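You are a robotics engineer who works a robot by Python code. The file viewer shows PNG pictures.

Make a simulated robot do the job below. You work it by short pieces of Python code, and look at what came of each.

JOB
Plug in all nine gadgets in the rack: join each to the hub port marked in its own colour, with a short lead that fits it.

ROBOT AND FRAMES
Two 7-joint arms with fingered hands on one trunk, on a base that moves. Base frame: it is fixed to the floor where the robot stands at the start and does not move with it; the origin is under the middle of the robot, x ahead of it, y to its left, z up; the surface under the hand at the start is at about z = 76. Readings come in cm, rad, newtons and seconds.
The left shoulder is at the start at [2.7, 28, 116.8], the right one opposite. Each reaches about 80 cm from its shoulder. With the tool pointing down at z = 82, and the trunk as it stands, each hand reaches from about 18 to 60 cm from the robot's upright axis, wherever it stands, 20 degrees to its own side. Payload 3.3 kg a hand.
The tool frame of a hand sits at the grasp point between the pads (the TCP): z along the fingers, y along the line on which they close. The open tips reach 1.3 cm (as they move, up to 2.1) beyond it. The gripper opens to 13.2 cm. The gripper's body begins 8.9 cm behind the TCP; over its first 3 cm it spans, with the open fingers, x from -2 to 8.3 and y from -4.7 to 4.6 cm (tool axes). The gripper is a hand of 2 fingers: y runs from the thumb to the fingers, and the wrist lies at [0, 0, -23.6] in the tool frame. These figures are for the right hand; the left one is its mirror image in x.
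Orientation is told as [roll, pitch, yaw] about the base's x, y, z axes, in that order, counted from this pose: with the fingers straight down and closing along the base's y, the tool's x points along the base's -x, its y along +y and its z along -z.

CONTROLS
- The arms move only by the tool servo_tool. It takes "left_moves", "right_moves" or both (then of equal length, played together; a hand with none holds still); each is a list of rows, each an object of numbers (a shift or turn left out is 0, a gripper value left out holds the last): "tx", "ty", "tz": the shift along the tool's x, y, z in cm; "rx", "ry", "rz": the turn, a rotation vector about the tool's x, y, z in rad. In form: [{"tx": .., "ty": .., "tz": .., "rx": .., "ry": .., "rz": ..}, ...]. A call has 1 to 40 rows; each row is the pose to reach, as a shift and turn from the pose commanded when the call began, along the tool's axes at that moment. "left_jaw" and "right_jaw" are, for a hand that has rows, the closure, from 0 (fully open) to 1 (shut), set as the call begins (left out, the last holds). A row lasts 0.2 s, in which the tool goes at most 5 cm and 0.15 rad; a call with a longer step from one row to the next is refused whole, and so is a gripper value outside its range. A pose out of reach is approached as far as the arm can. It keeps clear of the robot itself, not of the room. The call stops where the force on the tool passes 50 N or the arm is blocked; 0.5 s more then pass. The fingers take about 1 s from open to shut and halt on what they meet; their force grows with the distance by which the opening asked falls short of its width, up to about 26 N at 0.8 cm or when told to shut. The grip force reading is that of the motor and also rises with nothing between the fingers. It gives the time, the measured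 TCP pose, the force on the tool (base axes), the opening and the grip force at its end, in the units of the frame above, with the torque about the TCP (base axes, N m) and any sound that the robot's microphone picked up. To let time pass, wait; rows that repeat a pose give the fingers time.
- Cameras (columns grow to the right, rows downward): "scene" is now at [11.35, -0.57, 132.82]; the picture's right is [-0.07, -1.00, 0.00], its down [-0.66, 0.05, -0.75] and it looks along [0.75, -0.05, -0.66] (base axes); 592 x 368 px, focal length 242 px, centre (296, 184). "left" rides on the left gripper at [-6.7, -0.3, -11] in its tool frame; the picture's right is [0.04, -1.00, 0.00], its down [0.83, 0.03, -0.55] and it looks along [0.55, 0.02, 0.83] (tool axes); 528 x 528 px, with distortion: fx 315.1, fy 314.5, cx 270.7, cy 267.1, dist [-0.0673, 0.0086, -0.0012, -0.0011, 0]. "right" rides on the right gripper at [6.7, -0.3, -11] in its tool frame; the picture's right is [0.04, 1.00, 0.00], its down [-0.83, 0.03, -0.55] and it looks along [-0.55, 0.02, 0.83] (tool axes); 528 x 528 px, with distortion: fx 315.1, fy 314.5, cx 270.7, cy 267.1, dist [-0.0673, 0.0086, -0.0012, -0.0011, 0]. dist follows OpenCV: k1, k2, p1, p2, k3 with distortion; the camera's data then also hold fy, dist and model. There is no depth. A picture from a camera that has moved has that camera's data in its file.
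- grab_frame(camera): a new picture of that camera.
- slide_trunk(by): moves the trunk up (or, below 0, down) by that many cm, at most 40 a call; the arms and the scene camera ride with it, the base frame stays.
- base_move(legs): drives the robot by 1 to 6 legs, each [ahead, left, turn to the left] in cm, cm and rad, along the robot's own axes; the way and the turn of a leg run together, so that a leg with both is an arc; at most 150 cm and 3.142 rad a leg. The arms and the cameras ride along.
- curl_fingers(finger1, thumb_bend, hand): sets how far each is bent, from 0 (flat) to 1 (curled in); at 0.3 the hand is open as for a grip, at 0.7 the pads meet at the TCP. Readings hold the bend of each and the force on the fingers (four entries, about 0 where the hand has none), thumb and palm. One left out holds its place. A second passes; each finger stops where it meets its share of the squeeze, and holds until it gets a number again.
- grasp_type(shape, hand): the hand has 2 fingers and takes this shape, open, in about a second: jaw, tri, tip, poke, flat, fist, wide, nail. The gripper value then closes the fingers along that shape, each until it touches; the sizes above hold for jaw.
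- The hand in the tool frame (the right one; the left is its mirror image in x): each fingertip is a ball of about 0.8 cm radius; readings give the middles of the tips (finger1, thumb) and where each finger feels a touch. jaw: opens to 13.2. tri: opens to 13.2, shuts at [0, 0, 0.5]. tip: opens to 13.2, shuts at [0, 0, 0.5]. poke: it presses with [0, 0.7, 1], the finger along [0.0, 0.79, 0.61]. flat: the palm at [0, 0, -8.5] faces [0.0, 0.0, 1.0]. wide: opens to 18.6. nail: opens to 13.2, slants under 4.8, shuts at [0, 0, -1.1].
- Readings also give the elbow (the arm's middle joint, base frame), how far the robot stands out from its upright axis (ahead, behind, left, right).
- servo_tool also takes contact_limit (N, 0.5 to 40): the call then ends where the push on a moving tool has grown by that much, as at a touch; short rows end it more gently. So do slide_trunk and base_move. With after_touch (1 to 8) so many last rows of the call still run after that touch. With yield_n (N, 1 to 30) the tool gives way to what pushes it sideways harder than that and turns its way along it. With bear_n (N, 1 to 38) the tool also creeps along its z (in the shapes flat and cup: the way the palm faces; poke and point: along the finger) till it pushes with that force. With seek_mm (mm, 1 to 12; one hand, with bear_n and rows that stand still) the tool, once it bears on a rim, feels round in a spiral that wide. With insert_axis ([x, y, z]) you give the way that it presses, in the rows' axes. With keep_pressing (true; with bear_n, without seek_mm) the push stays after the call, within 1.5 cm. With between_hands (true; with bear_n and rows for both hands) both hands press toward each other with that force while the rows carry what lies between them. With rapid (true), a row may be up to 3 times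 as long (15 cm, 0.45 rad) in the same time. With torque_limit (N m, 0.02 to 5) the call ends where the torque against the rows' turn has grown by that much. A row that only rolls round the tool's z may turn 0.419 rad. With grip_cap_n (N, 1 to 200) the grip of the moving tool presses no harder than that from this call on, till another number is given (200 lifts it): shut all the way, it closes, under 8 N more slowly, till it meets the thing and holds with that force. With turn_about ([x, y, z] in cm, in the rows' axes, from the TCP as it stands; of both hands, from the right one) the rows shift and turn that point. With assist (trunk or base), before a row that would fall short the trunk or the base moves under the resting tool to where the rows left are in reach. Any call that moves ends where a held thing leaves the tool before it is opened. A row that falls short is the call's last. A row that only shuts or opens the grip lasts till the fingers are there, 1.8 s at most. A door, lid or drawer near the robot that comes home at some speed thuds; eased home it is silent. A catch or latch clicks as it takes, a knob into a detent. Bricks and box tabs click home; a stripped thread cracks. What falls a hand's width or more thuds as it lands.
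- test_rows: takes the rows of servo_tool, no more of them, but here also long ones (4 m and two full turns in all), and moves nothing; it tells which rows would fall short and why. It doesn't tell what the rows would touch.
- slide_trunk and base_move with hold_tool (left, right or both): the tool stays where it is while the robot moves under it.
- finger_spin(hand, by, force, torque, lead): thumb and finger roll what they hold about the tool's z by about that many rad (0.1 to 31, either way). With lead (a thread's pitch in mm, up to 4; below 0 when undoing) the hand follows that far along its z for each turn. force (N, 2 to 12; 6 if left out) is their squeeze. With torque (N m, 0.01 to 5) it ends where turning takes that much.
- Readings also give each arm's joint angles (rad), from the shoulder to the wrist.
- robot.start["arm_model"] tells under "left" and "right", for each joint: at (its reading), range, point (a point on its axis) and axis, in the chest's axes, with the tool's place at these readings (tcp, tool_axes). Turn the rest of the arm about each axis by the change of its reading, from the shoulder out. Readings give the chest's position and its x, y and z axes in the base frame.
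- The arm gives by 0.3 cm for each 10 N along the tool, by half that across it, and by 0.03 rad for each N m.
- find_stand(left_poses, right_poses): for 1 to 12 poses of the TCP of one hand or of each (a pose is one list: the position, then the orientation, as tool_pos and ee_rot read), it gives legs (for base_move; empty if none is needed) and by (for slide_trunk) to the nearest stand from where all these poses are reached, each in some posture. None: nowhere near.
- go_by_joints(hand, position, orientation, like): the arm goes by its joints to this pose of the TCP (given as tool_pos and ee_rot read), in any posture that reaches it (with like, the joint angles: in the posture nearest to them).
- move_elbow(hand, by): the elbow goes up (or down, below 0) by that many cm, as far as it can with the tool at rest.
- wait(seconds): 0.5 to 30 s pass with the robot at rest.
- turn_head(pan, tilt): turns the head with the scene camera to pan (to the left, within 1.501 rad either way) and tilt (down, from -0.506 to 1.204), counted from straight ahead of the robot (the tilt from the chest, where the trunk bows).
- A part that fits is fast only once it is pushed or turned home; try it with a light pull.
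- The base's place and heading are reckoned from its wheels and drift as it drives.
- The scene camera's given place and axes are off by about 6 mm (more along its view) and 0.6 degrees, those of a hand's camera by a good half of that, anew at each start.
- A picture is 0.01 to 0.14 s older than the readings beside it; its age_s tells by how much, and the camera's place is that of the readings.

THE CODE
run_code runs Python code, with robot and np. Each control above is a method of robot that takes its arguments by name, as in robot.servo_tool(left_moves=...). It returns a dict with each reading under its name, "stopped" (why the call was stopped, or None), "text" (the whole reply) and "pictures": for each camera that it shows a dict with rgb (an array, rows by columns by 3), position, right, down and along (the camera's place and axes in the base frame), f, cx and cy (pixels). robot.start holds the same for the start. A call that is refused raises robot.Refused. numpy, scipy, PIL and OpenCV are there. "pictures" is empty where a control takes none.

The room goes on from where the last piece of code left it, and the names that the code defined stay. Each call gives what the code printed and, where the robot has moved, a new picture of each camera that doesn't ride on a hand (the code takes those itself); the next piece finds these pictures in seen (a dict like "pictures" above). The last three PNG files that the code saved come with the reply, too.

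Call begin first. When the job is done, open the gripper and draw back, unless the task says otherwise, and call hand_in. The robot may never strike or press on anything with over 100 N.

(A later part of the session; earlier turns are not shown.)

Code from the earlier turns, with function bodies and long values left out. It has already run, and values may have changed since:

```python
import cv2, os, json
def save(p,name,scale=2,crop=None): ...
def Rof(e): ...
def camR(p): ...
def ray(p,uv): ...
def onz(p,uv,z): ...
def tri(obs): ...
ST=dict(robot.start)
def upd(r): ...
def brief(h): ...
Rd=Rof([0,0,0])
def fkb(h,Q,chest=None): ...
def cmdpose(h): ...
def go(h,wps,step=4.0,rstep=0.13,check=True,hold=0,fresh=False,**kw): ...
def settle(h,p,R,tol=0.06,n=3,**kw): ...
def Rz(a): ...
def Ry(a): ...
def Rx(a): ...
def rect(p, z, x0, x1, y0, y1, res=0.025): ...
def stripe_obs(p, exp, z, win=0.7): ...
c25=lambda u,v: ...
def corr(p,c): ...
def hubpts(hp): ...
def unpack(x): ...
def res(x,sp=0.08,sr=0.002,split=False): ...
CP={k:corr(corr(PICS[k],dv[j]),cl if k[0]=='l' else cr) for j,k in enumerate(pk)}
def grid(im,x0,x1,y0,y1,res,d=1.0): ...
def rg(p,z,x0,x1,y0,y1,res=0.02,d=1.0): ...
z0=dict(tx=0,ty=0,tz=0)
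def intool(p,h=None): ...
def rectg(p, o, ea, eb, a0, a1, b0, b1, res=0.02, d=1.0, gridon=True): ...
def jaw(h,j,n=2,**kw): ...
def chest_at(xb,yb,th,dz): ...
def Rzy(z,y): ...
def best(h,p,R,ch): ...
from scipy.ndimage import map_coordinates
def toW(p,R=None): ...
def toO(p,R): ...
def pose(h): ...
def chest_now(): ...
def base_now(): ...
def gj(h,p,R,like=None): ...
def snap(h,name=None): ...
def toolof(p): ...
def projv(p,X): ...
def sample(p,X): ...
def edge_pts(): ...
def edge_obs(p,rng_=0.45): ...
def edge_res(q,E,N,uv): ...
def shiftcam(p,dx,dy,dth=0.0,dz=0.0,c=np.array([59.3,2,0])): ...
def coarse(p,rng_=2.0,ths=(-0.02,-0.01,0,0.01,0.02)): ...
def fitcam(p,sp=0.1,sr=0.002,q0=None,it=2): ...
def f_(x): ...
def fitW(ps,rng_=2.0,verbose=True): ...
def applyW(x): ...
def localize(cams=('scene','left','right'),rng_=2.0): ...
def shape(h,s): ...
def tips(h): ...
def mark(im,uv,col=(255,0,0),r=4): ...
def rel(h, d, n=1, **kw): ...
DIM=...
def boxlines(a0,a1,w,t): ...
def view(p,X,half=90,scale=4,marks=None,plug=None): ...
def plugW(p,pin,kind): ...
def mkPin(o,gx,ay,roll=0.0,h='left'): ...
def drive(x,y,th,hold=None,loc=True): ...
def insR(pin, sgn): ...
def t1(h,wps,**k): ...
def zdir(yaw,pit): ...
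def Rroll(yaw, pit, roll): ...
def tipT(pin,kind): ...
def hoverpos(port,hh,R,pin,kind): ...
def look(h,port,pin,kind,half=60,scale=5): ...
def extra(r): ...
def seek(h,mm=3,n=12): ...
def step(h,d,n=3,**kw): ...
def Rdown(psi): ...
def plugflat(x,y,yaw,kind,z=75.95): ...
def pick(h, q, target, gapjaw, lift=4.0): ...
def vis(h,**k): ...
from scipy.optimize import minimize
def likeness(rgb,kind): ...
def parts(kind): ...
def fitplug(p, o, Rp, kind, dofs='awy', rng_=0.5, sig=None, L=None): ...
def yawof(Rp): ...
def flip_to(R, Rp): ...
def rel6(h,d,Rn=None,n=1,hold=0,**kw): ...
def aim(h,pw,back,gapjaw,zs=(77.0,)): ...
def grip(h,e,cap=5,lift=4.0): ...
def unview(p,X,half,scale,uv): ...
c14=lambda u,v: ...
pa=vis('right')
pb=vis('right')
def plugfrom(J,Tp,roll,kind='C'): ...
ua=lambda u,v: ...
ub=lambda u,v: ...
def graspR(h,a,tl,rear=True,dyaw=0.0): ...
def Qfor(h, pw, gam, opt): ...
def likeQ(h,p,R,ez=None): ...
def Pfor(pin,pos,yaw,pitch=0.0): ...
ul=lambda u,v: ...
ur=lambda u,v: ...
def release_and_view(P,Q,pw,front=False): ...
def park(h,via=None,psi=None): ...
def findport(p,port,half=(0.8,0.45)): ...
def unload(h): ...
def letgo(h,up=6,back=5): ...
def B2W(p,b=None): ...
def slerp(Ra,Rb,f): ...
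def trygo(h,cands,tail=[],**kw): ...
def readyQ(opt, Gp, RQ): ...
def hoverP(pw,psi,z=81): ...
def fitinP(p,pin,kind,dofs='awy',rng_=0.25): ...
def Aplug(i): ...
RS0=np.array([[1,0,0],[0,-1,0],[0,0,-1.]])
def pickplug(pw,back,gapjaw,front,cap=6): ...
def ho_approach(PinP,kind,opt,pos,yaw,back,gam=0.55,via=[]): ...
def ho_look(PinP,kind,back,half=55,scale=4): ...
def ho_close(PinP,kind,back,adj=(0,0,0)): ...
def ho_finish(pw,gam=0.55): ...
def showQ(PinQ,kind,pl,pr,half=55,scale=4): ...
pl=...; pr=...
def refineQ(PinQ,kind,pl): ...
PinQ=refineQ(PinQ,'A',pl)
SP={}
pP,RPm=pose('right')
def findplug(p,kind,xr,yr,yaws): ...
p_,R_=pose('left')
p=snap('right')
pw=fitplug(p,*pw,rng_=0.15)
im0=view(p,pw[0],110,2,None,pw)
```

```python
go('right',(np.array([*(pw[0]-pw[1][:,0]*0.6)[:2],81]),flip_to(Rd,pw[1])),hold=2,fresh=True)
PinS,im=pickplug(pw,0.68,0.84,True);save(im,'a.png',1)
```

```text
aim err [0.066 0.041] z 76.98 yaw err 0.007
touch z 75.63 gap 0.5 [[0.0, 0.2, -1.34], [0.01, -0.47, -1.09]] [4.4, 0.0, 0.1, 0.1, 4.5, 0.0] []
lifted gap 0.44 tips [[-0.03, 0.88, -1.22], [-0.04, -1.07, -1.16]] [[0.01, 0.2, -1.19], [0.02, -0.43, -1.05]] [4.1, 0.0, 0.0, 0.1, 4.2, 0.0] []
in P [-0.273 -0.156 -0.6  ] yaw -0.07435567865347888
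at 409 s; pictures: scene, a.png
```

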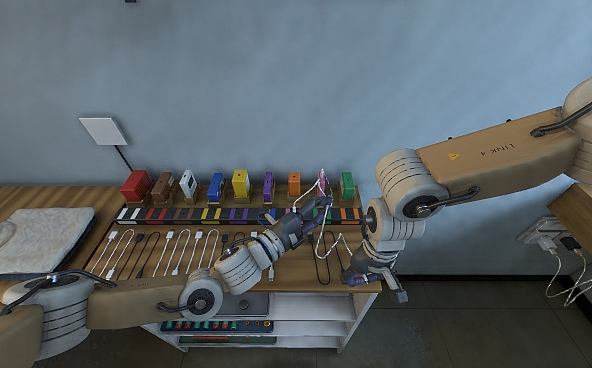

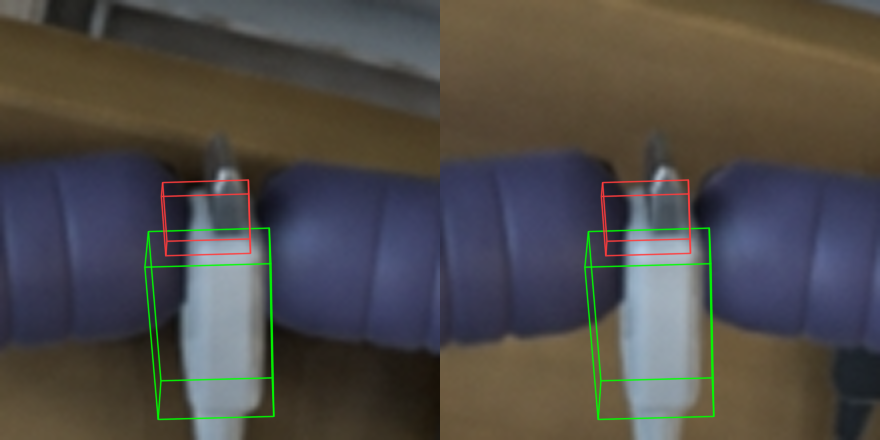

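```python
p_,R_=pose('right')
go('right',([43.5,-29.8,78.5],Rd),step=1.2,fresh=True,hold=1)
rel('right',[0,0,-2.7],n=5,hold=1,contact_limit=2.5)
jaw('right',0.8,n=4)
rel('right',[0,0,5],n=4,hold=3)
shape('right','tip');jaw('right',0.84)
p=snap('right');pw=findplug(p,'C',(39.0,47),(-33,-25),np.arange(2.0,4.3,0.1));pw=fitplug(p,*pw,rng_=0.15);print(pw[0],yawof(pw[1]))
save(view(p,pw[0],130,2.5,None,pw),'a.png',1)
```

```text
find score 37.0 of 38.5 [ 42.6  -29.25  76.27] 3.6
[ 42.757 -29.169  76.27 ] -2.6850483260162488
at 419 s; pictures: scene, a.png
```

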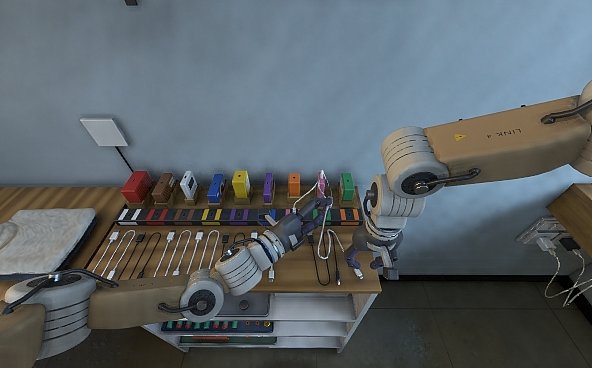

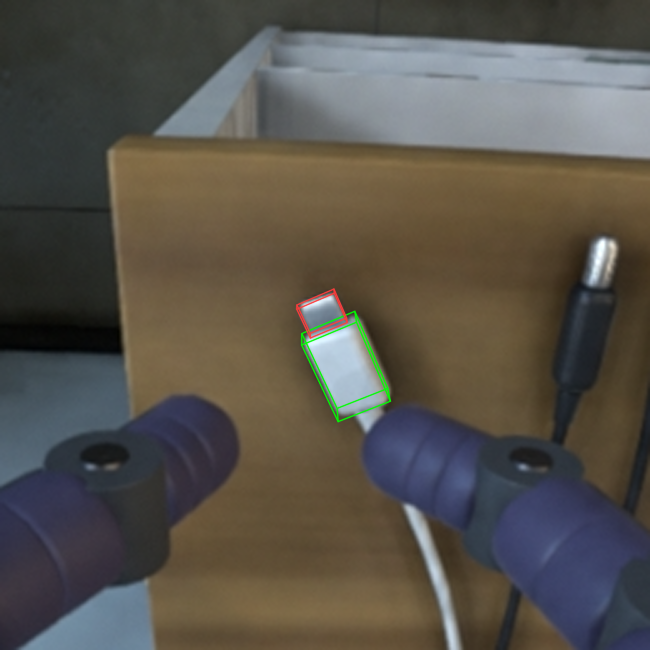

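```python
pw,e,p=aim('right',pw,0.75,0.85,zs=(79.8,78.5))
h='right';z=pose(h)[0][2]
rel(h,[e[0],e[1],77.65-z],n=3,hold=1,contact_limit=3)
for i in range(4):
    r=upd(robot.servo_tool(right_moves=[z0]*7,bear_n=4))
    if r[h+'_mean force'][2]>3.0: break
brief(h);print(tips(h).tolist(),r.get('right_touch'),r['right_finger forces']);p1=snap(h)
r=upd(robot.servo_tool(right_moves=[z0]*5,bear_n=4,grip_cap_n=5,right_jaw=1.0))
brief(h);print(tips(h).tolist(),r.get('right_touch'),r['right_finger forces']);p15=snap(h)
save(np.hstack([view(p_,toolof(p_)[0]-[0,0,0.7],55,5) for p_ in(p1,p15)]),'a.png',1)
```

```text
aim err [-0.201  0.247] z 78.55 yaw err 0.002
right t 428.2 pos [43.18, -27.41, 77.58] rot [-0.003, 0.004, 0.413] F [0.4, -1.4, 4.5] gap 1.84 gf 0.2 stop None
[[0.02, 1.83, 0.59], [-0.05, -1.89, 0.46]] [[-0.09, 1.68, 1.48], [-0.12, -2.09, 1.5]] [1.3, 0.0, 0.1, 0.0, 3.8, 0.1]
right t 429.4 pos [43.29, -27.41, 77.37] rot [0.0, 0.003, 0.417] F [0.0, 0.5, 2.2] gap 0.8 gf 4.9 stop None
[[0.05, 1.19, 0.54], [-0.05, -1.06, 0.43]] [[0.0, 0.7, 0.68], [-0.1, -0.69, 0.89]] [4.9, 0.1, 0.1, 0.1, 6.2, 0.0]
at 429 s; pictures: scene, a.png
```

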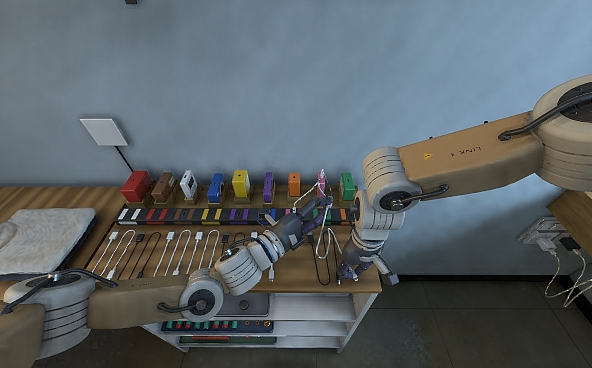

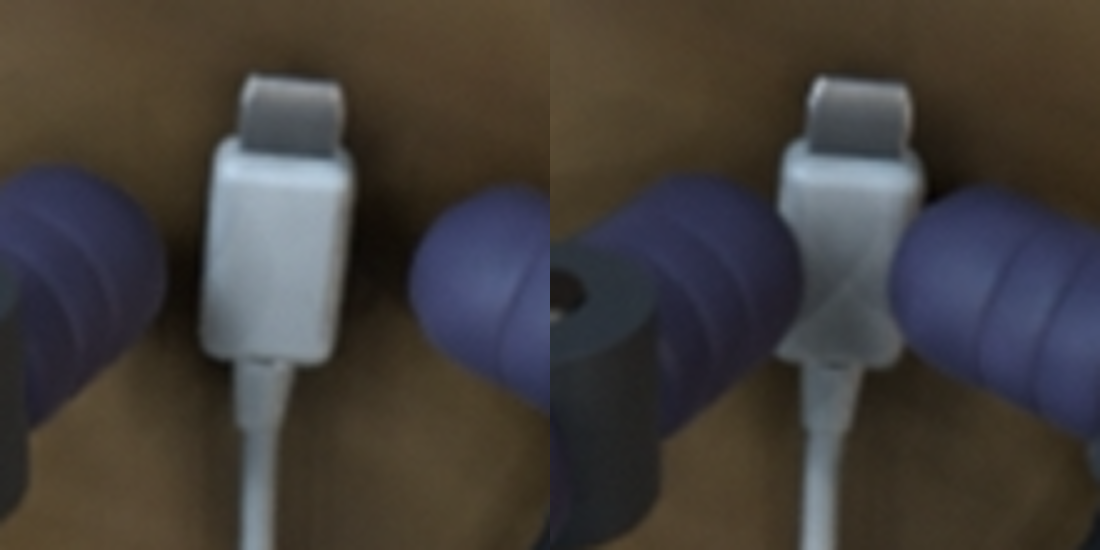

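```python
r=rel(h,[0,0,2.4],n=4,hold=3);print(r['right_finger_gap'],tips(h).tolist(),r.get('right_touch'),r['right_finger forces'],extra(r));p2=snap(h)
r=upd(robot.wait(seconds=3));print(r['right_finger_gap'],tips(h).tolist(),r.get('right_touch'),r['right_finger forces'],extra(r));p3=snap(h)
PinS=fitinP(p3,(np.array([0.75,0.0,1.1]),RS0),'C');print(PinS[0],yawof(PinS[1]))
save(np.hstack([view(p_,toolof(p_)[0]-[0,0,0.7],55,5,None,plugW(p_,PinS,'C')) for p_ in(p2,p3)]),'a.png',1)
```

```text
STOPPED stopped in row 4 (right hand): the held thing left the tool; the commanded pose is now the measured one
0.01 [[-0.05, 0.79, 0.63], [0.03, -0.55, 0.51]] None [0.0, 0.0, 0.0, 0.0, 0.1, 0.0] ['stopped in row 4 (right hand): the held thing left the tool; the commanded pose is now the measured one']
0.01 [[-0.01, 0.74, 0.47], [-0.03, -0.54, 0.56]] None [0.0, 0.0, 0.0, 0.0, 0.0, 0.0] []
[ 1.277 -0.024  1.1  ] 0.03922771352890094
at 434 s; pictures: scene, a.png
```

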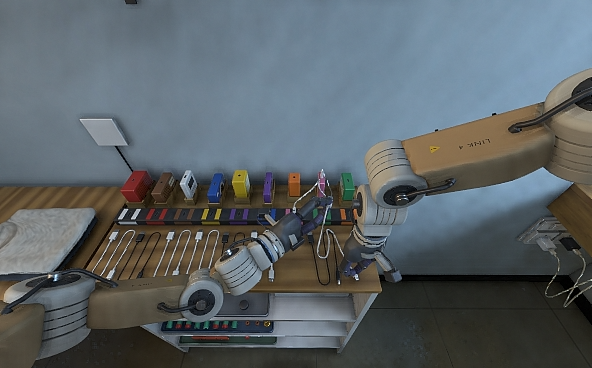

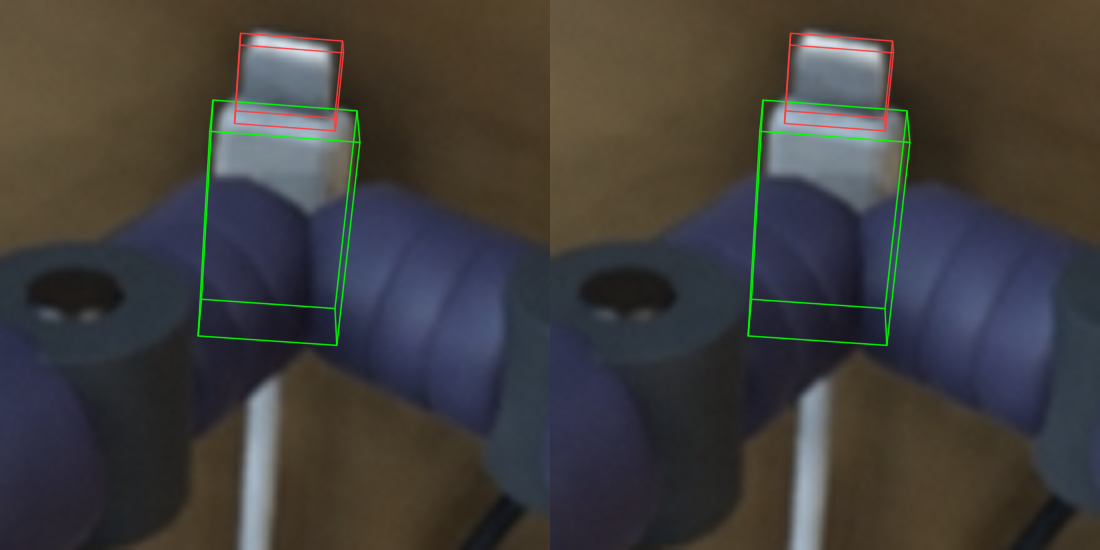

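```python
jaw('right',0.8)
go('right',[(pose('right')[0]+[0,-2,5],Rd),([41,-40,94],Rd)],fresh=True,hold=1)
p_,R_=pose('left');print(p_)
w=[([52,-26,97],R_),([50,-27.5,105],R_),([50,-27.5,111],R_)]
assert trygo('left',[w],step=1.5)
upd(robot.wait(seconds=3));brief('left')
ps=snap('scene');save(view(ps,[46,-28,95],110,3.5),'a.png',1)
```

```text
[ 53.837 -21.13   89.45 ]
left t 445.6 pos [50.03, -27.07, 111.15] rot [-1.566, 0.011, 0.732] F [0.5, 0.1, 0.3] gap 0.48 gf 25.8 stop None
at 446 s; pictures: scene, a.png
```

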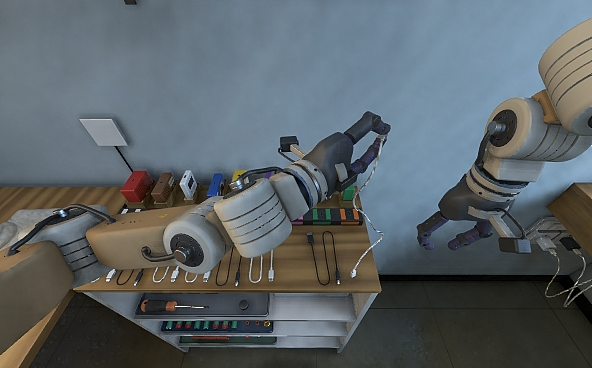

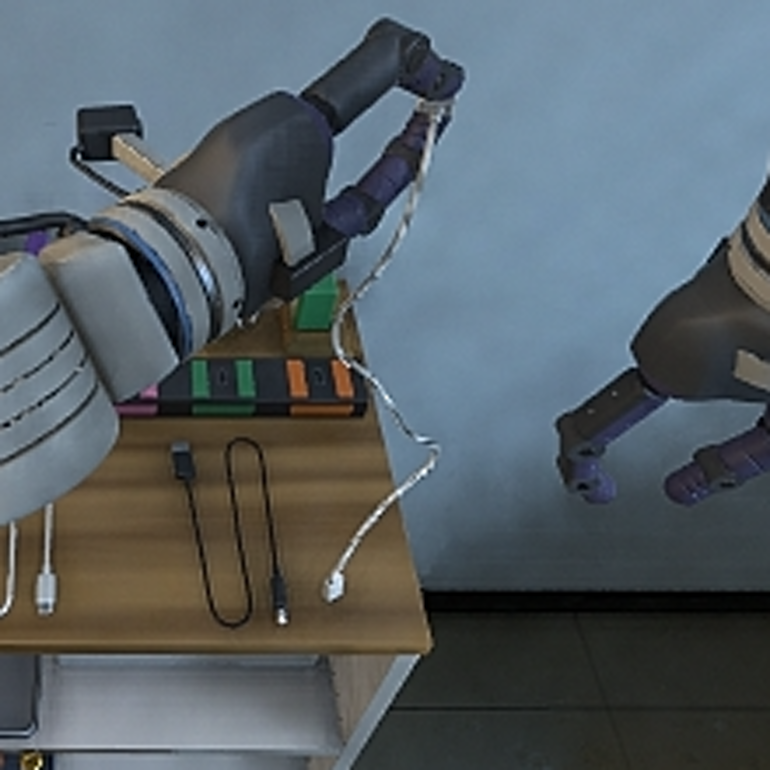

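```python
for z in(78,81,84,87): print(onz(ps,(353,273),z))
def Rtilt(az,g_): return Rz(az)@Rof([0,-g_,0])
Rg=Rtilt(0.8,0.6)
assert trygo('right',[[([38,-36,88],Rg)]])
pa=snap('right')
assert trygo('right',[[([42,-37,87],Rtilt(1.4,0.6))]])
pb=snap('right');save(np.hstack([pa['rgb'],pb['rgb']]),'a.png',1.4);print(ST['right_joint angles'])
```

```text
[ 42.59  -27.253  78.   ]
[ 41.249 -26.562  81.   ]
[ 39.908 -25.872  84.   ]
[ 38.566 -25.181  87.   ]
no path ['right hand would fall short: row 6, 7, 8 (row 6: joint 3, 4 at its end (1 is at the shoulder); short by 0.8 cm and 0.087 rad; the last pose is in reach with the trunk moved by 5.0 cm; with assist the ']
Traceback (most recent call last):
  File "code85", line 5, in <module>
    assert trygo('right',[[([38,-36,88],Rg)]])
           ~~~~~^^^^^^^^^^^^^^^^^^^^^^^^^^^^^^
AssertionError
at 446 s; pictures: scene
```

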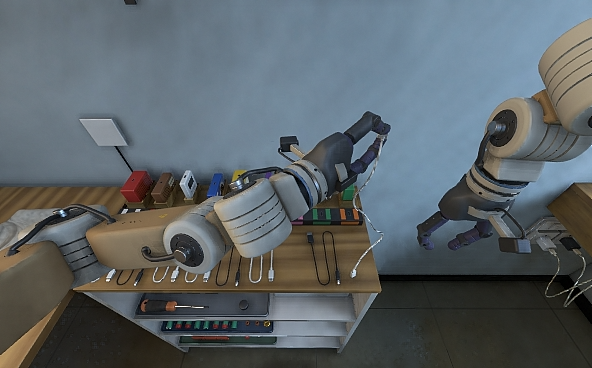

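```python
assert trygo('left',[[([57,-27,115],R_)]],step=1.2)
ch=chest_now()
for P_ in([49,-27,85],[45,-31,87]): print(P_,[(az,round(best('right',P_,Rtilt(az,0.6),ch),2)) for az in(-0.8,-0.4,0,0.4,0.8,1.2,1.6,2.0,2.4)])
assert trygo('right',[[([44,-33,88],Rtilt(0.8,0.55))]])
upd(robot.wait(seconds=2));pa=snap('right');ps=snap('scene')
assert trygo('right',[[([49,-35,87],Rtilt(1.5,0.55))]])
pb=snap('right');save(np.hstack([pa['rgb'],pb['rgb']]),'a.png',1.4);print(ST['right_joint angles'])
```

```text
[49, -27, 85] [(-0.8, np.float64(0.0)), (-0.4, np.float64(0.18)), (0, np.float64(0.28)), (0.4, np.float64(0.4)), (0.8, np.float64(0.46)), (1.2, np.float64(0.64)), (1.6, np.float64(0.67)), (2.0, np.float64(0.58)), (2.4, np.float64(0.2))]
[45, -31, 87] [(-0.8, np.float64(0.13)), (-0.4, np.float64(0.19)), (0, np.float64(0.19)), (0.4, np.float64(0.14)), (0.8, np.float64(0.23)), (1.2, np.float64(0.42)), (1.6, np.float64(0.65)), (2.0, np.float64(0.55)), (2.4, np.float64(0.39))]
[1.827, 0.81, -2.082, 1.751, -0.71, 0.372, -0.463]
at 456 s; pictures: scene, a.png
```

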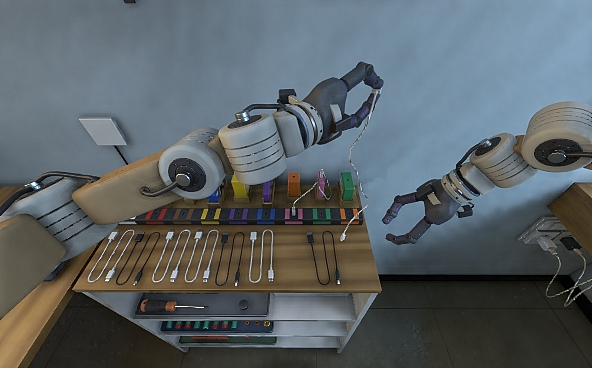

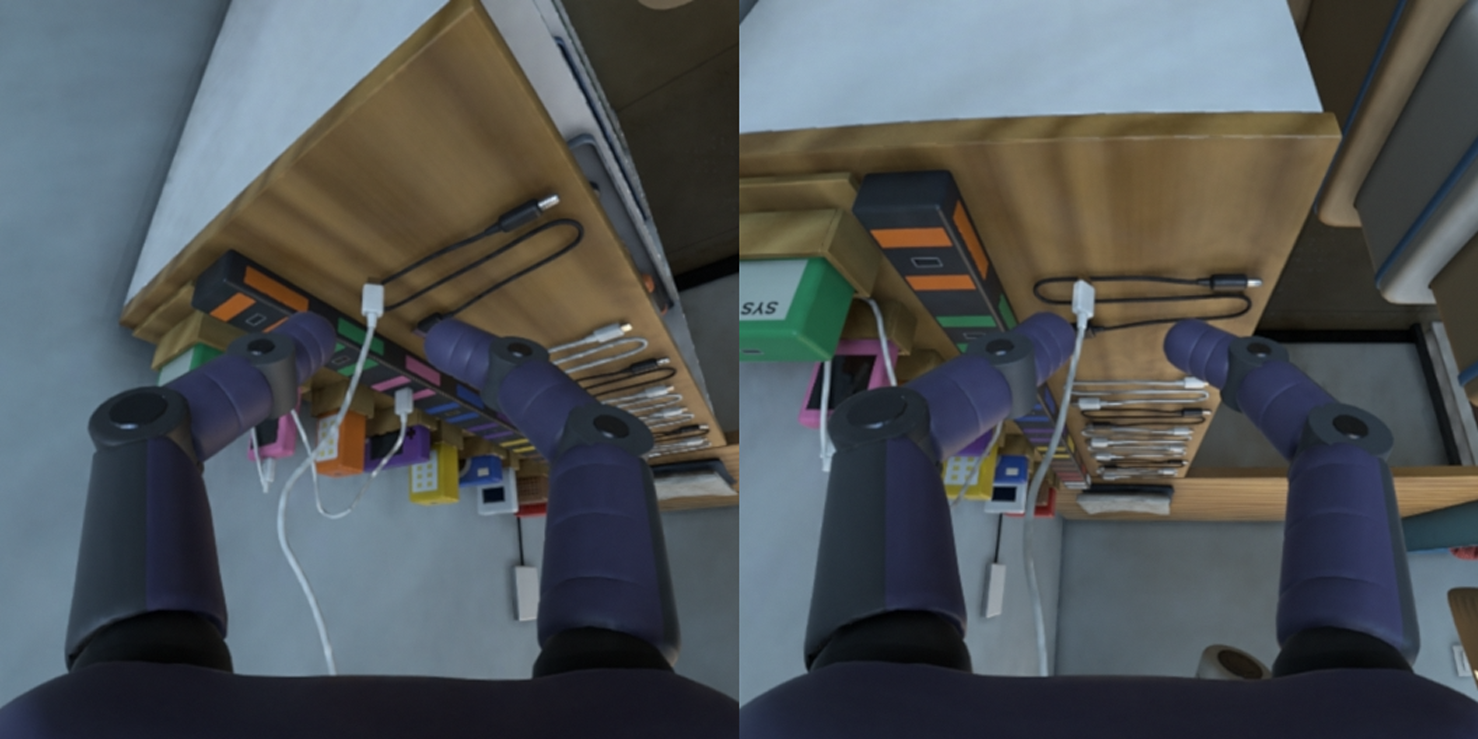

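```python
def Rhang(az):
    a=np.array([0,0,-1.]);w=np.array([np.cos(az),np.sin(az),0]);return np.array([a,w,np.cross(a,w)]).T
def hangscore(ps_,kind):
    data=[];pts=parts(kind)
    def mk(c0):
        for p in ps_:
            u=projv(p,c0);hw=45;H,W_=p['rgb'].shape[:2];x0=int(np.clip(u[0]-hw,0,W_-2*hw));y0=int(np.clip(u[1]-hw,0,H-2*hw));sc=4
            data.append((p,x0,y0,sc,cv2.resize(likeness(p['rgb'],kind)[y0:y0+2*hw,x0:x0+2*hw],None,fx=sc,fy=sc,interpolation=cv2.INTER_LINEAR)))
    def score(o,R):
        s=0
        for p,x0,y0,sc,Lc in data:
            m=np.zeros(Lc.shape,np.uint8)
            for P_ in (pts[0],pts[2]):
                uv=((projv(p,o+P_@R.T)-[x0,y0]+.5)*sc-.5)
                cv2.fillConvexPoly(m,cv2.convexHull(np.round(uv*16).astype(np.int32)),255,cv2.LINE_8,4)
            s-=float(Lc[m>0].sum())/1000
        return s
    return mk,score
def fithang(ps_,c0,kind):
    mk,score=hangscore(ps_,kind);mk(c0);out=[]
    o0=c0-[0,0,DIM[kind]['L']/2]
    for az in (np.arange(0,np.pi,np.pi/10) if kind=='C' else [0]):
        so=minimize(lambda x:score(o0+x,Rhang(az)),np.zeros(3),method='Nelder-Mead',options=dict(initial_simplex=np.vstack([np.zeros(3),0.15*np.eye(3)]),xatol=0.01,fatol=0.003));out.append((so.fun,az,o0+so.x))
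    print([(round(a,2),round(-s,2)) for s,a,o in out]);s,az,o=min(out,key=lambda x:x[0]);return o,az
c0,e=tri([(pa,c14(372,300)),(pb,c14(1083-739,298))]);print(c0,e)
upd(robot.wait(seconds=2));pc=snap('right')
o,az=fithang([pa,pb],c0,'C');print(o,az)
pw=(o,Rhang(az),'C')
save(np.hstack([view(p,c0,30,7,None,pw) for p in(pa,pb,pc)]),'a.png',1)
```

```text
[ 51.374 -25.88   79.071] [array([0. , 0.1]), array([ 0. , -0.1])]
[(np.float64(0.0), np.float64(12.98)), (np.float64(0.31), np.float64(12.35)), (np.float64(0.63), np.float64(11.19)), (np.float64(0.94), np.float64(10.74)), (np.float64(1.26), np.float64(10.75)), (np.float64(1.57), np.float64(11.24)), (np.float64(1.88), np.float64(12.75)), (np.float64(2.2), np.float64(13.42)), (np.float64(2.51), np.float64(13.53)), (np.float64(2.83), np.float64(13.38))]
[ 51.372 -25.849  78.15 ] 2.5132741228718345
at 458 s; pictures: scene, a.png
```

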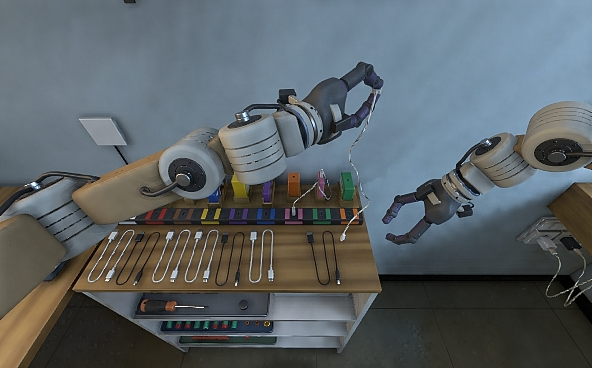

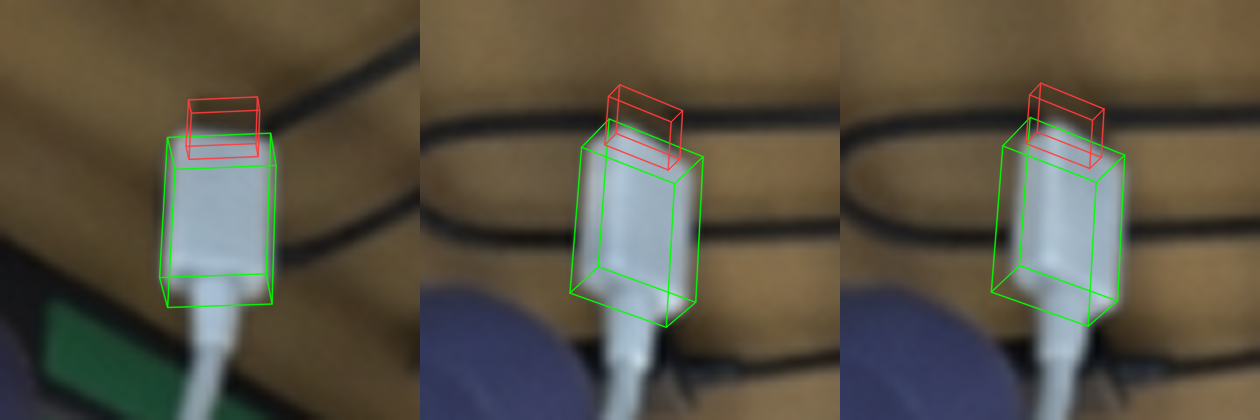

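```python
def turnlead(o,da,dz=0.0,shift=(0,0)):
    p_,R_=pose('left');c=np.array([o[0],o[1],p_[2]])
    w=[(c+Rz(da*f)@(p_-c)+np.array([shift[0],shift[1],dz])*f,Rz(da*f)@R_) for f in(0.5,1.0)]
    return trygo('left',[w],step=0.8,rstep=0.05)
assert turnlead(o,-0.55,1.0)
upd(robot.wait(seconds=4));c0=c0+[0,0,1]
pb=snap('right')
assert trygo('right',[[([46.5,-31,85],Rtilt(0.8,0.55))]]);pa=snap('right')
o,az=fithang([pa,pb],c0,'C');print(o,az);pw=(o,Rhang(az),'C')
save(np.hstack([view(p,c0,30,7,None,pw) for p in(pa,pb)]),'a.png',1)
```

```text
[(np.float64(0.0), np.float64(16.28)), (np.float64(0.31), np.float64(15.48)), (np.float64(0.63), np.float64(13.95)), (np.float64(0.94), np.float64(13.31)), (np.float64(1.26), np.float64(13.38)), (np.float64(1.57), np.float64(14.16)), (np.float64(1.88), np.float64(15.73)), (np.float64(2.2), np.float64(16.42)), (np.float64(2.51), np.float64(16.56)), (np.float64(2.83), np.float64(16.56))]
[ 51.398 -26.207  79.035] 2.5132741228718345
at 467 s; pictures: scene, a.png
```

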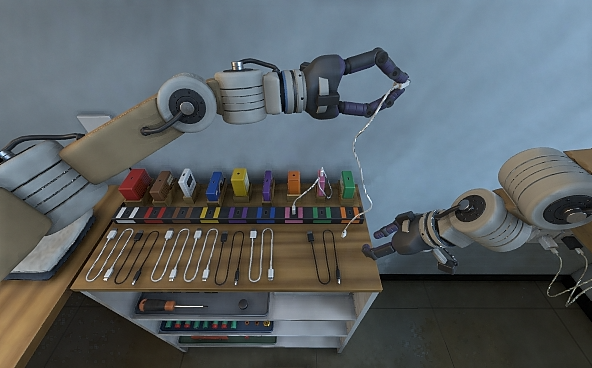

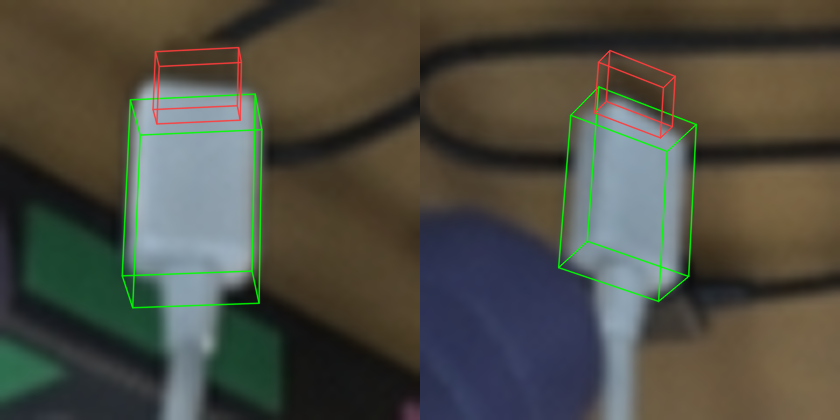

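```python
Gp=o+[0,0,1.15];Rg=Rtilt(2.2,0.55)
assert trygo('right',[[([50,-34,86],Rtilt(1.6,0.55)),(Gp-Rg[:,2]*2-Rz(2.2)@np.array([4,0,0]),Rg)]],tail=[(Gp-Rg[:,2]*0.5,Rg)])
jaw('right',0.8);upd(robot.wait(seconds=2))
pc=snap('right');print(ST['right_joint angles'])
o,az=fithang([pa,pc],o+[0,0,1],'C');print(o,az)
save(np.hstack([view(pc,o+[0,0,1],35,7),view(pc,o+[0,0,1],35,7,None,(o,Rhang(az),'C')),view(pc,o+[0,0,1],35,7,None,(o,Rhang(2.2),'C'))]),'a.png',1)
```

```text
[1.642, 0.089, -2.513, 0.688, -0.562, 1.223, -1.08]
[(np.float64(0.0), np.float64(16.31)), (np.float64(0.31), np.float64(15.06)), (np.float64(0.63), np.float64(13.74)), (np.float64(0.94), np.float64(13.5)), (np.float64(1.26), np.float64(15.24)), (np.float64(1.57), np.float64(16.82)), (np.float64(1.88), np.float64(18.13)), (np.float64(2.2), np.float64(17.4)), (np.float64(2.51), np.float64(18.18)), (np.float64(2.83), np.float64(17.44))]
[ 51.67  -25.932  78.69 ] 2.5132741228718345
at 473 s; pictures: scene, a.png
```

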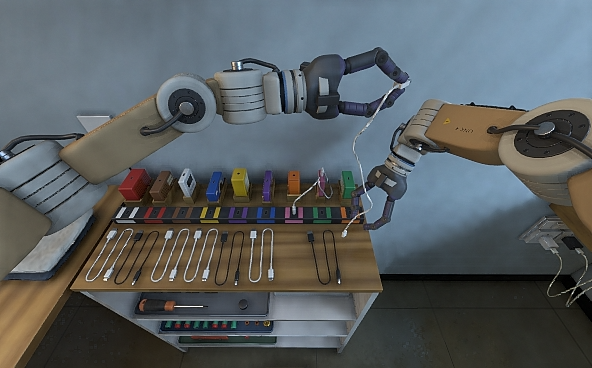

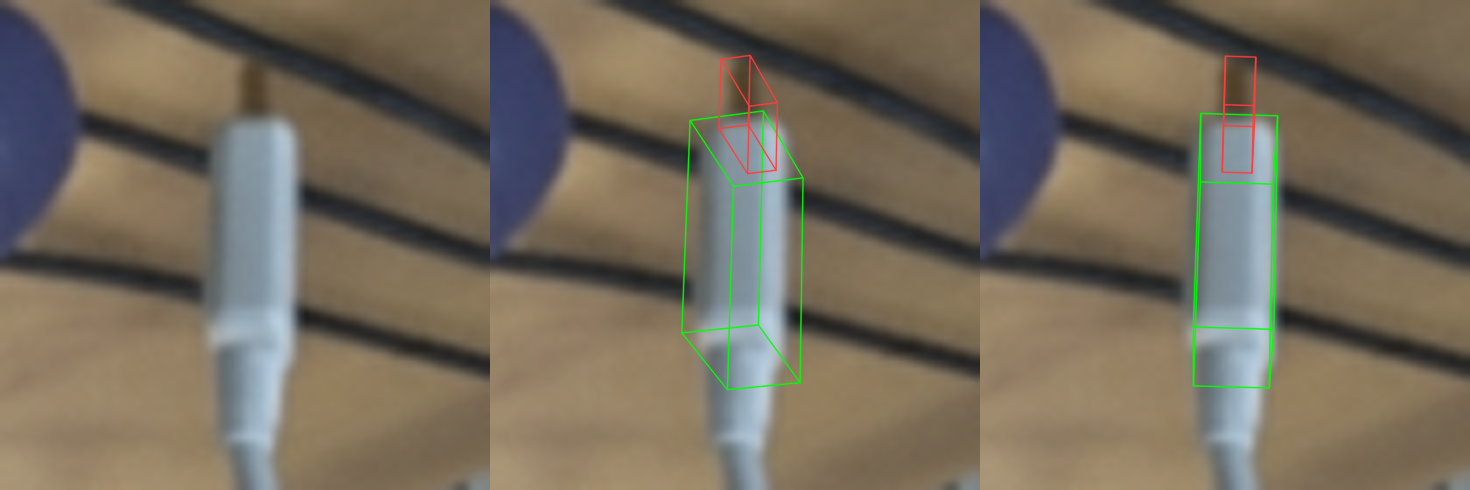

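```python
def fithang2(ps_,c0,kind,az):
    mk,score=hangscore(ps_,kind);mk(c0);o0=c0-[0,0,DIM[kind]['L']/2];x=np.zeros(3)
    for s_ in(0.25,0.1):
        so=minimize(lambda x:score(o0+x,Rhang(az)),x,method='Nelder-Mead',options=dict(initial_simplex=np.vstack([x,x+s_*np.eye(3)]),xatol=0.01,fatol=0.002));x=so.x
    return o0+x
pc=snap('right');ps=vis('scene',sp=0.15,sr=0.003)
o=fithang2([pc,ps],o+[0,0,1],'C',2.1);print(o);pw=(o,Rhang(2.1),'C')
save(np.hstack([cv2.resize(pc['rgb'],(600,600)),view(ps,o+[0,0,5],37,600/74,None,pw)[:600]]),'a.png',1)
```

```text
[ 52.075 -26.462  79.096]
at 473 s; pictures: a.png
```

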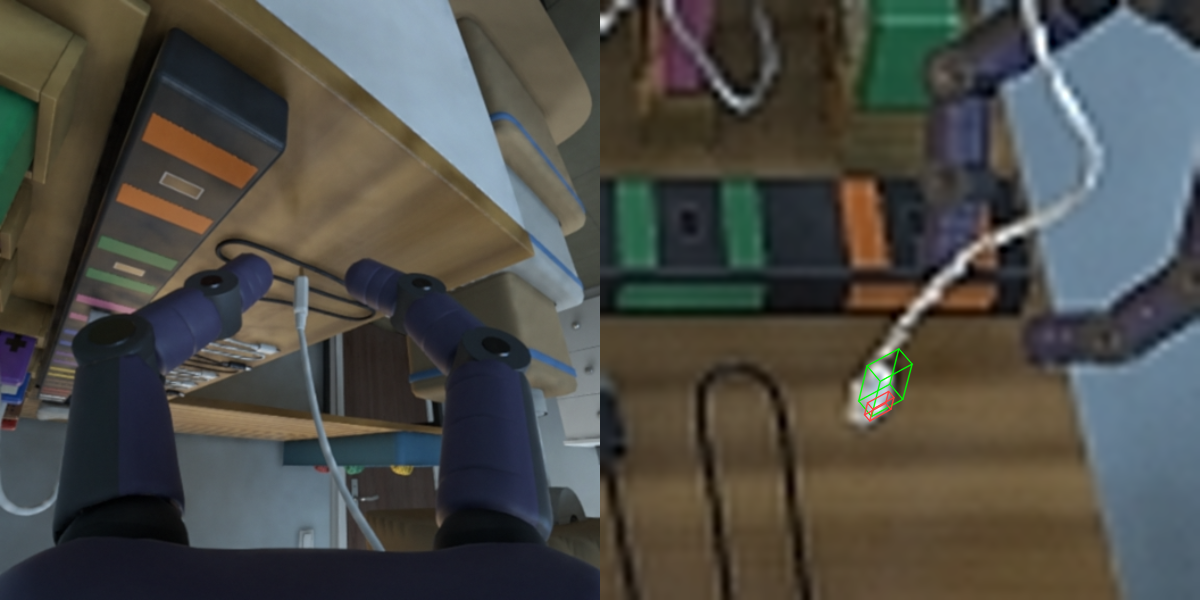

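```python
def hangcentre(p,c0,kind,az,rng_=0.6):
    mk,score=hangscore([p],kind);mk(c0);R=camR(p);o0=c0-[0,0,DIM[kind]['L']/2];Rh=Rhang(az)
    f_=lambda x:score(o0+R[:,0]*x[0]+R[:,1]*x[1],Rh)
    g_=np.arange(-rng_,rng_+1e-6,0.15);x=np.array(min(((a,b) for a in g_ for b in g_),key=f_))
    x=minimize(f_,x,method='Nelder-Mead',options=dict(initial_simplex=np.vstack([x,x+0.08*np.eye(2)]),xatol=0.005,fatol=0.001)).x
    return projv(p,c0+R[:,0]*x[0]+R[:,1]*x[1])
def hangtri(ps_,c0,kind,az,rng_=0.6):
    c,e=tri([(p,hangcentre(p,c0,kind,az,rng_)) for p in ps_])
    # keep it on the first (hand) camera's ray
    o_,d=ray(ps_[0],hangcentre(ps_[0],c,kind,az,0.2));c=o_+d*((c-o_)@d);print('centre',c,e);return c
c=hangtri([pc,ps],np.array([51.6,-25.9,79.7]),'C',2.1)
Rg=Rtilt(2.12,0.55);Gp=c+[0,0,0.2]
tv,Rv=toolof(pc)
rel6('right',Gp-Rg[:,2]*0.48-Rz(2.12)@np.array([1.5,0,0])-tv,Rg,n=4,hold=3)
pc=snap('right');ps=vis('scene',sp=0.15,sr=0.003);c=hangtri([pc,ps],c,'C',2.1)
tv,Rv=toolof(pc);print(Rv.T@(c-tv));pw=(c-[0,0,0.975],Rhang(2.1),'C')
save(np.hstack([view(pc,c,75,4,None,pw),view(ps,c,30,10,None,pw)]),'a.png',1)
```

```text
centre [ 51.801 -26.094  79.81 ] [array([ 0., -0.]), array([-0., -0.])]
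centre [ 51.696 -26.162  79.832] [array([-1.5,  0.5]), array([0.2, 0.2])]
[-1.195 -0.136  1.553]
at 475 s; pictures: scene, a.png
```

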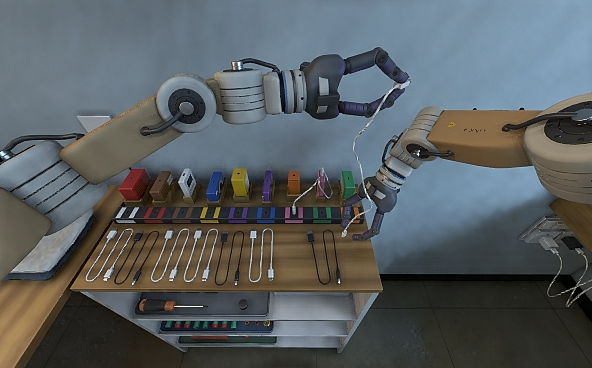

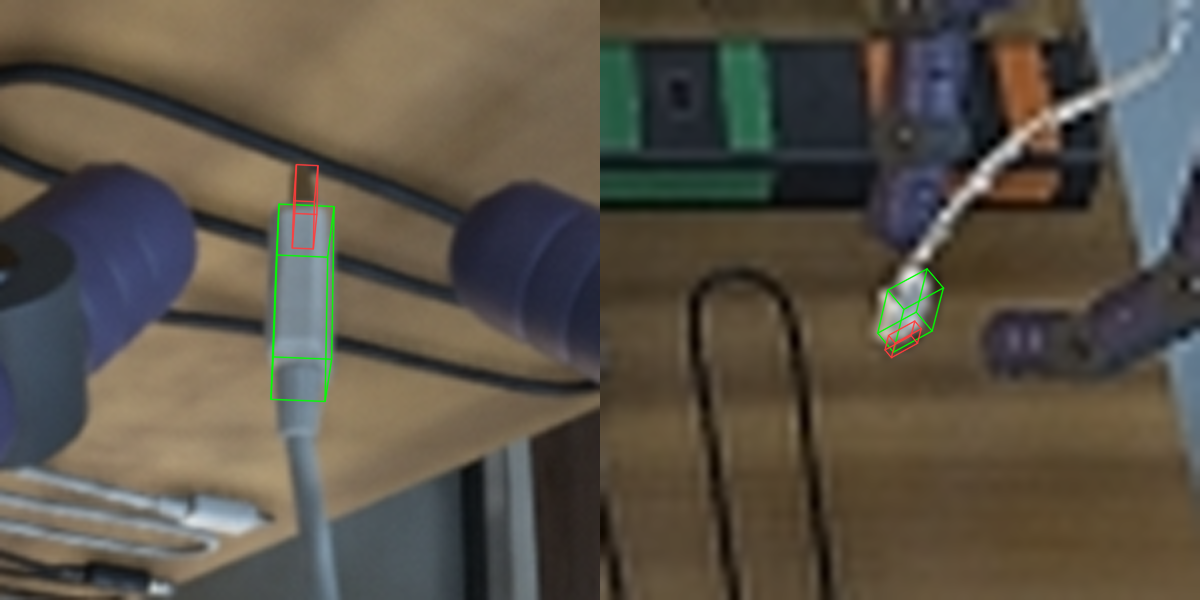

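```python
Gp=c+[0,0,0.15]
rel('right',Gp-(tv+Rv@np.array([0,0.0,0.48])),n=3,hold=3)
pc=snap('right');ps=vis('scene',sp=0.15,sr=0.003);tv,Rv=toolof(pc);print('pred',Rv.T@(c-tv))
im0=view(pc,c,60,4,None,pw)
r=jaw('right',1.0,n=8,grip_cap_n=8);print(r['right_finger_gap'],tips('right').tolist(),r.get('right_touch'),r['right_finger forces'],extra(r))
r=jaw('right',1.0,n=5,grip_cap_n=200);print(r['right_finger_gap'],tips('right').tolist(),r.get('right_touch'),r['right_finger forces'],extra(r))
pc=snap('right');ps=vis('scene',sp=0.15,sr=0.003)
save(np.hstack([im0,view(pc,c,60,4,None,pw),view(ps,c,24,10,None,pw)]),'a.png',1)
```

```text
pred [0.025 0.065 0.469]
0.31 [[-0.02, 0.98, 0.36], [0.01, -0.52, 0.36]] [[0.09, 0.48, 0.43], [-0.04, -0.38, 0.42]] [6.1, 0.0, 0.1, 0.0, 6.2, 0.1] []
0.23 [[0.02, 0.86, 0.42], [0.01, -0.55, 0.39]] [[0.02, 0.38, 0.42], [-0.02, -0.29, 0.44]] [23.2, 0.0, 0.0, 0.0, 23.2, 0.0] []
at 480 s; pictures: scene, a.png
```

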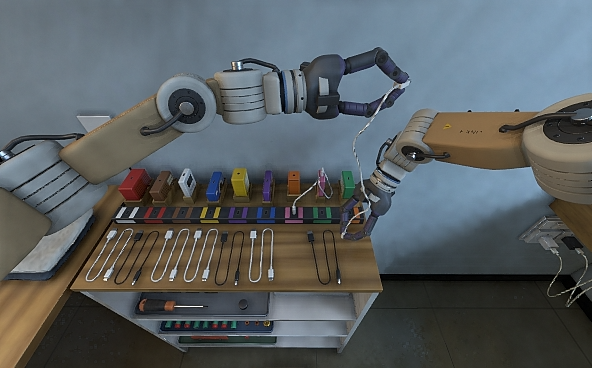

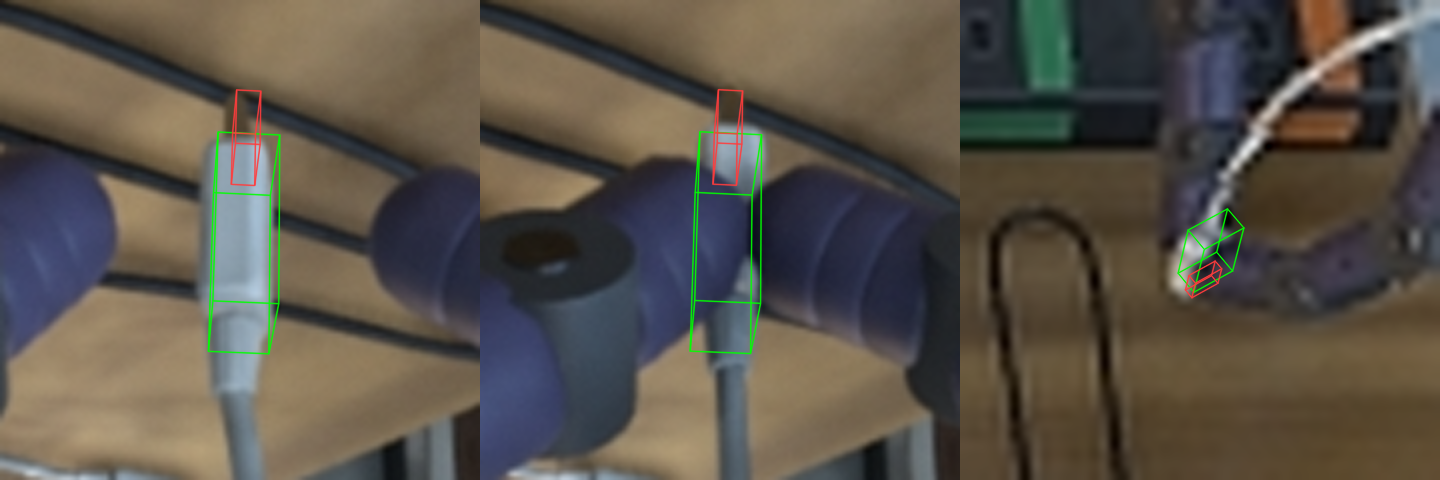

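```python
jaw('right',0.82,n=3);upd(robot.wait(seconds=3))
pc=snap('right');ps=vis('scene',sp=0.15,sr=0.003);tv,Rv=toolof(pc)
tp=[tv+Rv@t for t in tips('right')]
save(np.hstack([view(pc,c,60,5,None,pw),view(ps,c,20,15,[(tp,(255,255,0))],pw)]),'a.png',1)
```

```text
at 485 s; pictures: scene, a.png
```

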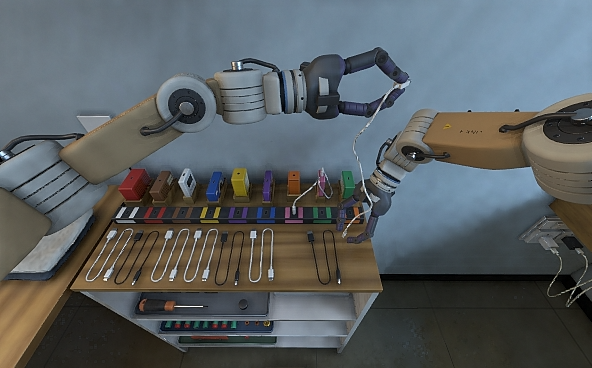

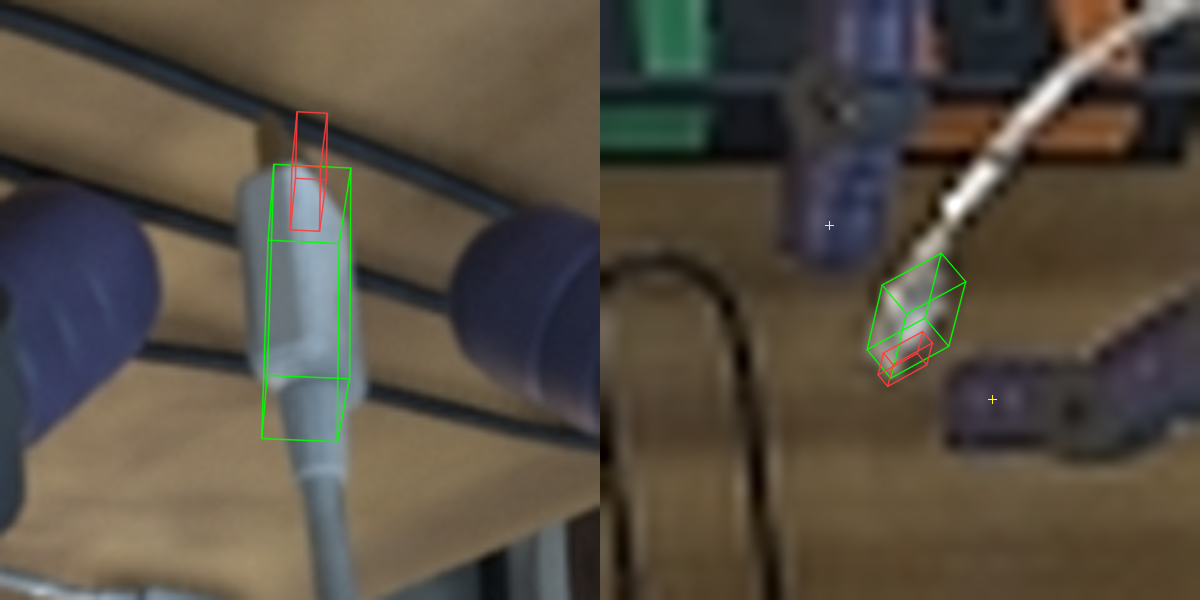

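```python
ims=[]
for i in range(6):
    upd(robot.wait(seconds=[0.5,0.5,1,2,4,8][i]));ims.append(view(snap('right'),c,45,2.6))
save(np.hstack(ims),'a.png',1)
```

```text
at 501 s; pictures: scene, a.png
```

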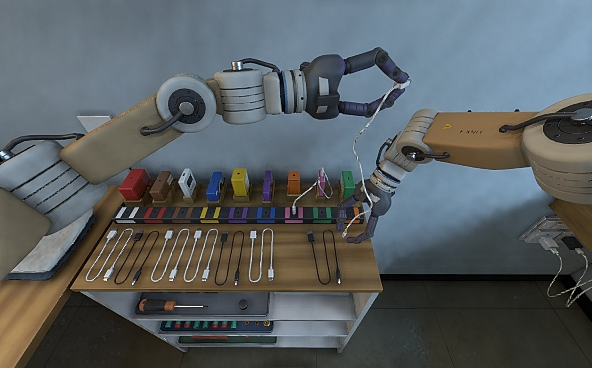

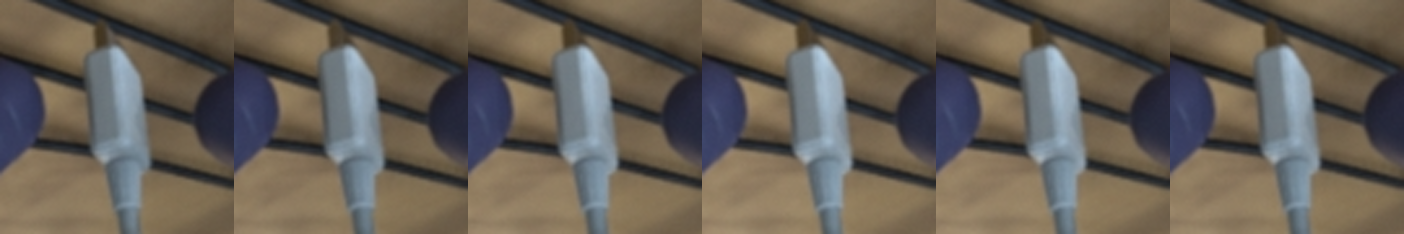

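```python
tv,Rv=toolof(snap('right'))
Rg=Rtilt(2.3,0.55);tgt=tv+Rv@np.array([0,0,0.48])+Rz(2.2)@np.array([0.2,0,0])+Rv@np.array([0,-0.1,0])
rel6('right',tgt-Rg[:,2]*0.48-tv,Rg,n=3,hold=2);print(extra({'text':ST['text']}))
jaw('right',0.89,n=3);p0=snap('right')
r=jaw('right',1.0,n=8,grip_cap_n=4);print(r['right_finger_gap'],tips('right').tolist(),r.get('right_touch'),r['right_finger forces'],extra(r))
pc=snap('right');ps=vis('scene',sp=0.15,sr=0.003);tv,Rv=toolof(pc);tp=[tv+Rv@t for t in tips('right')]
save(np.hstack([view(p0,c,60,4),view(pc,c,60,4),view(ps,c,20,12,[(tp,(255,255,0))])]),'a.png',1)
```

```text
[]
0.0 [[-0.02, 0.91, 0.59], [-0.02, -0.56, 0.46]] [[0.01, 0.37, 0.51], [-0.05, -0.35, 0.65]] [4.9, 0.0, 0.0, 0.0, 5.0, 0.1] []
at 507 s; pictures: scene, a.png
```

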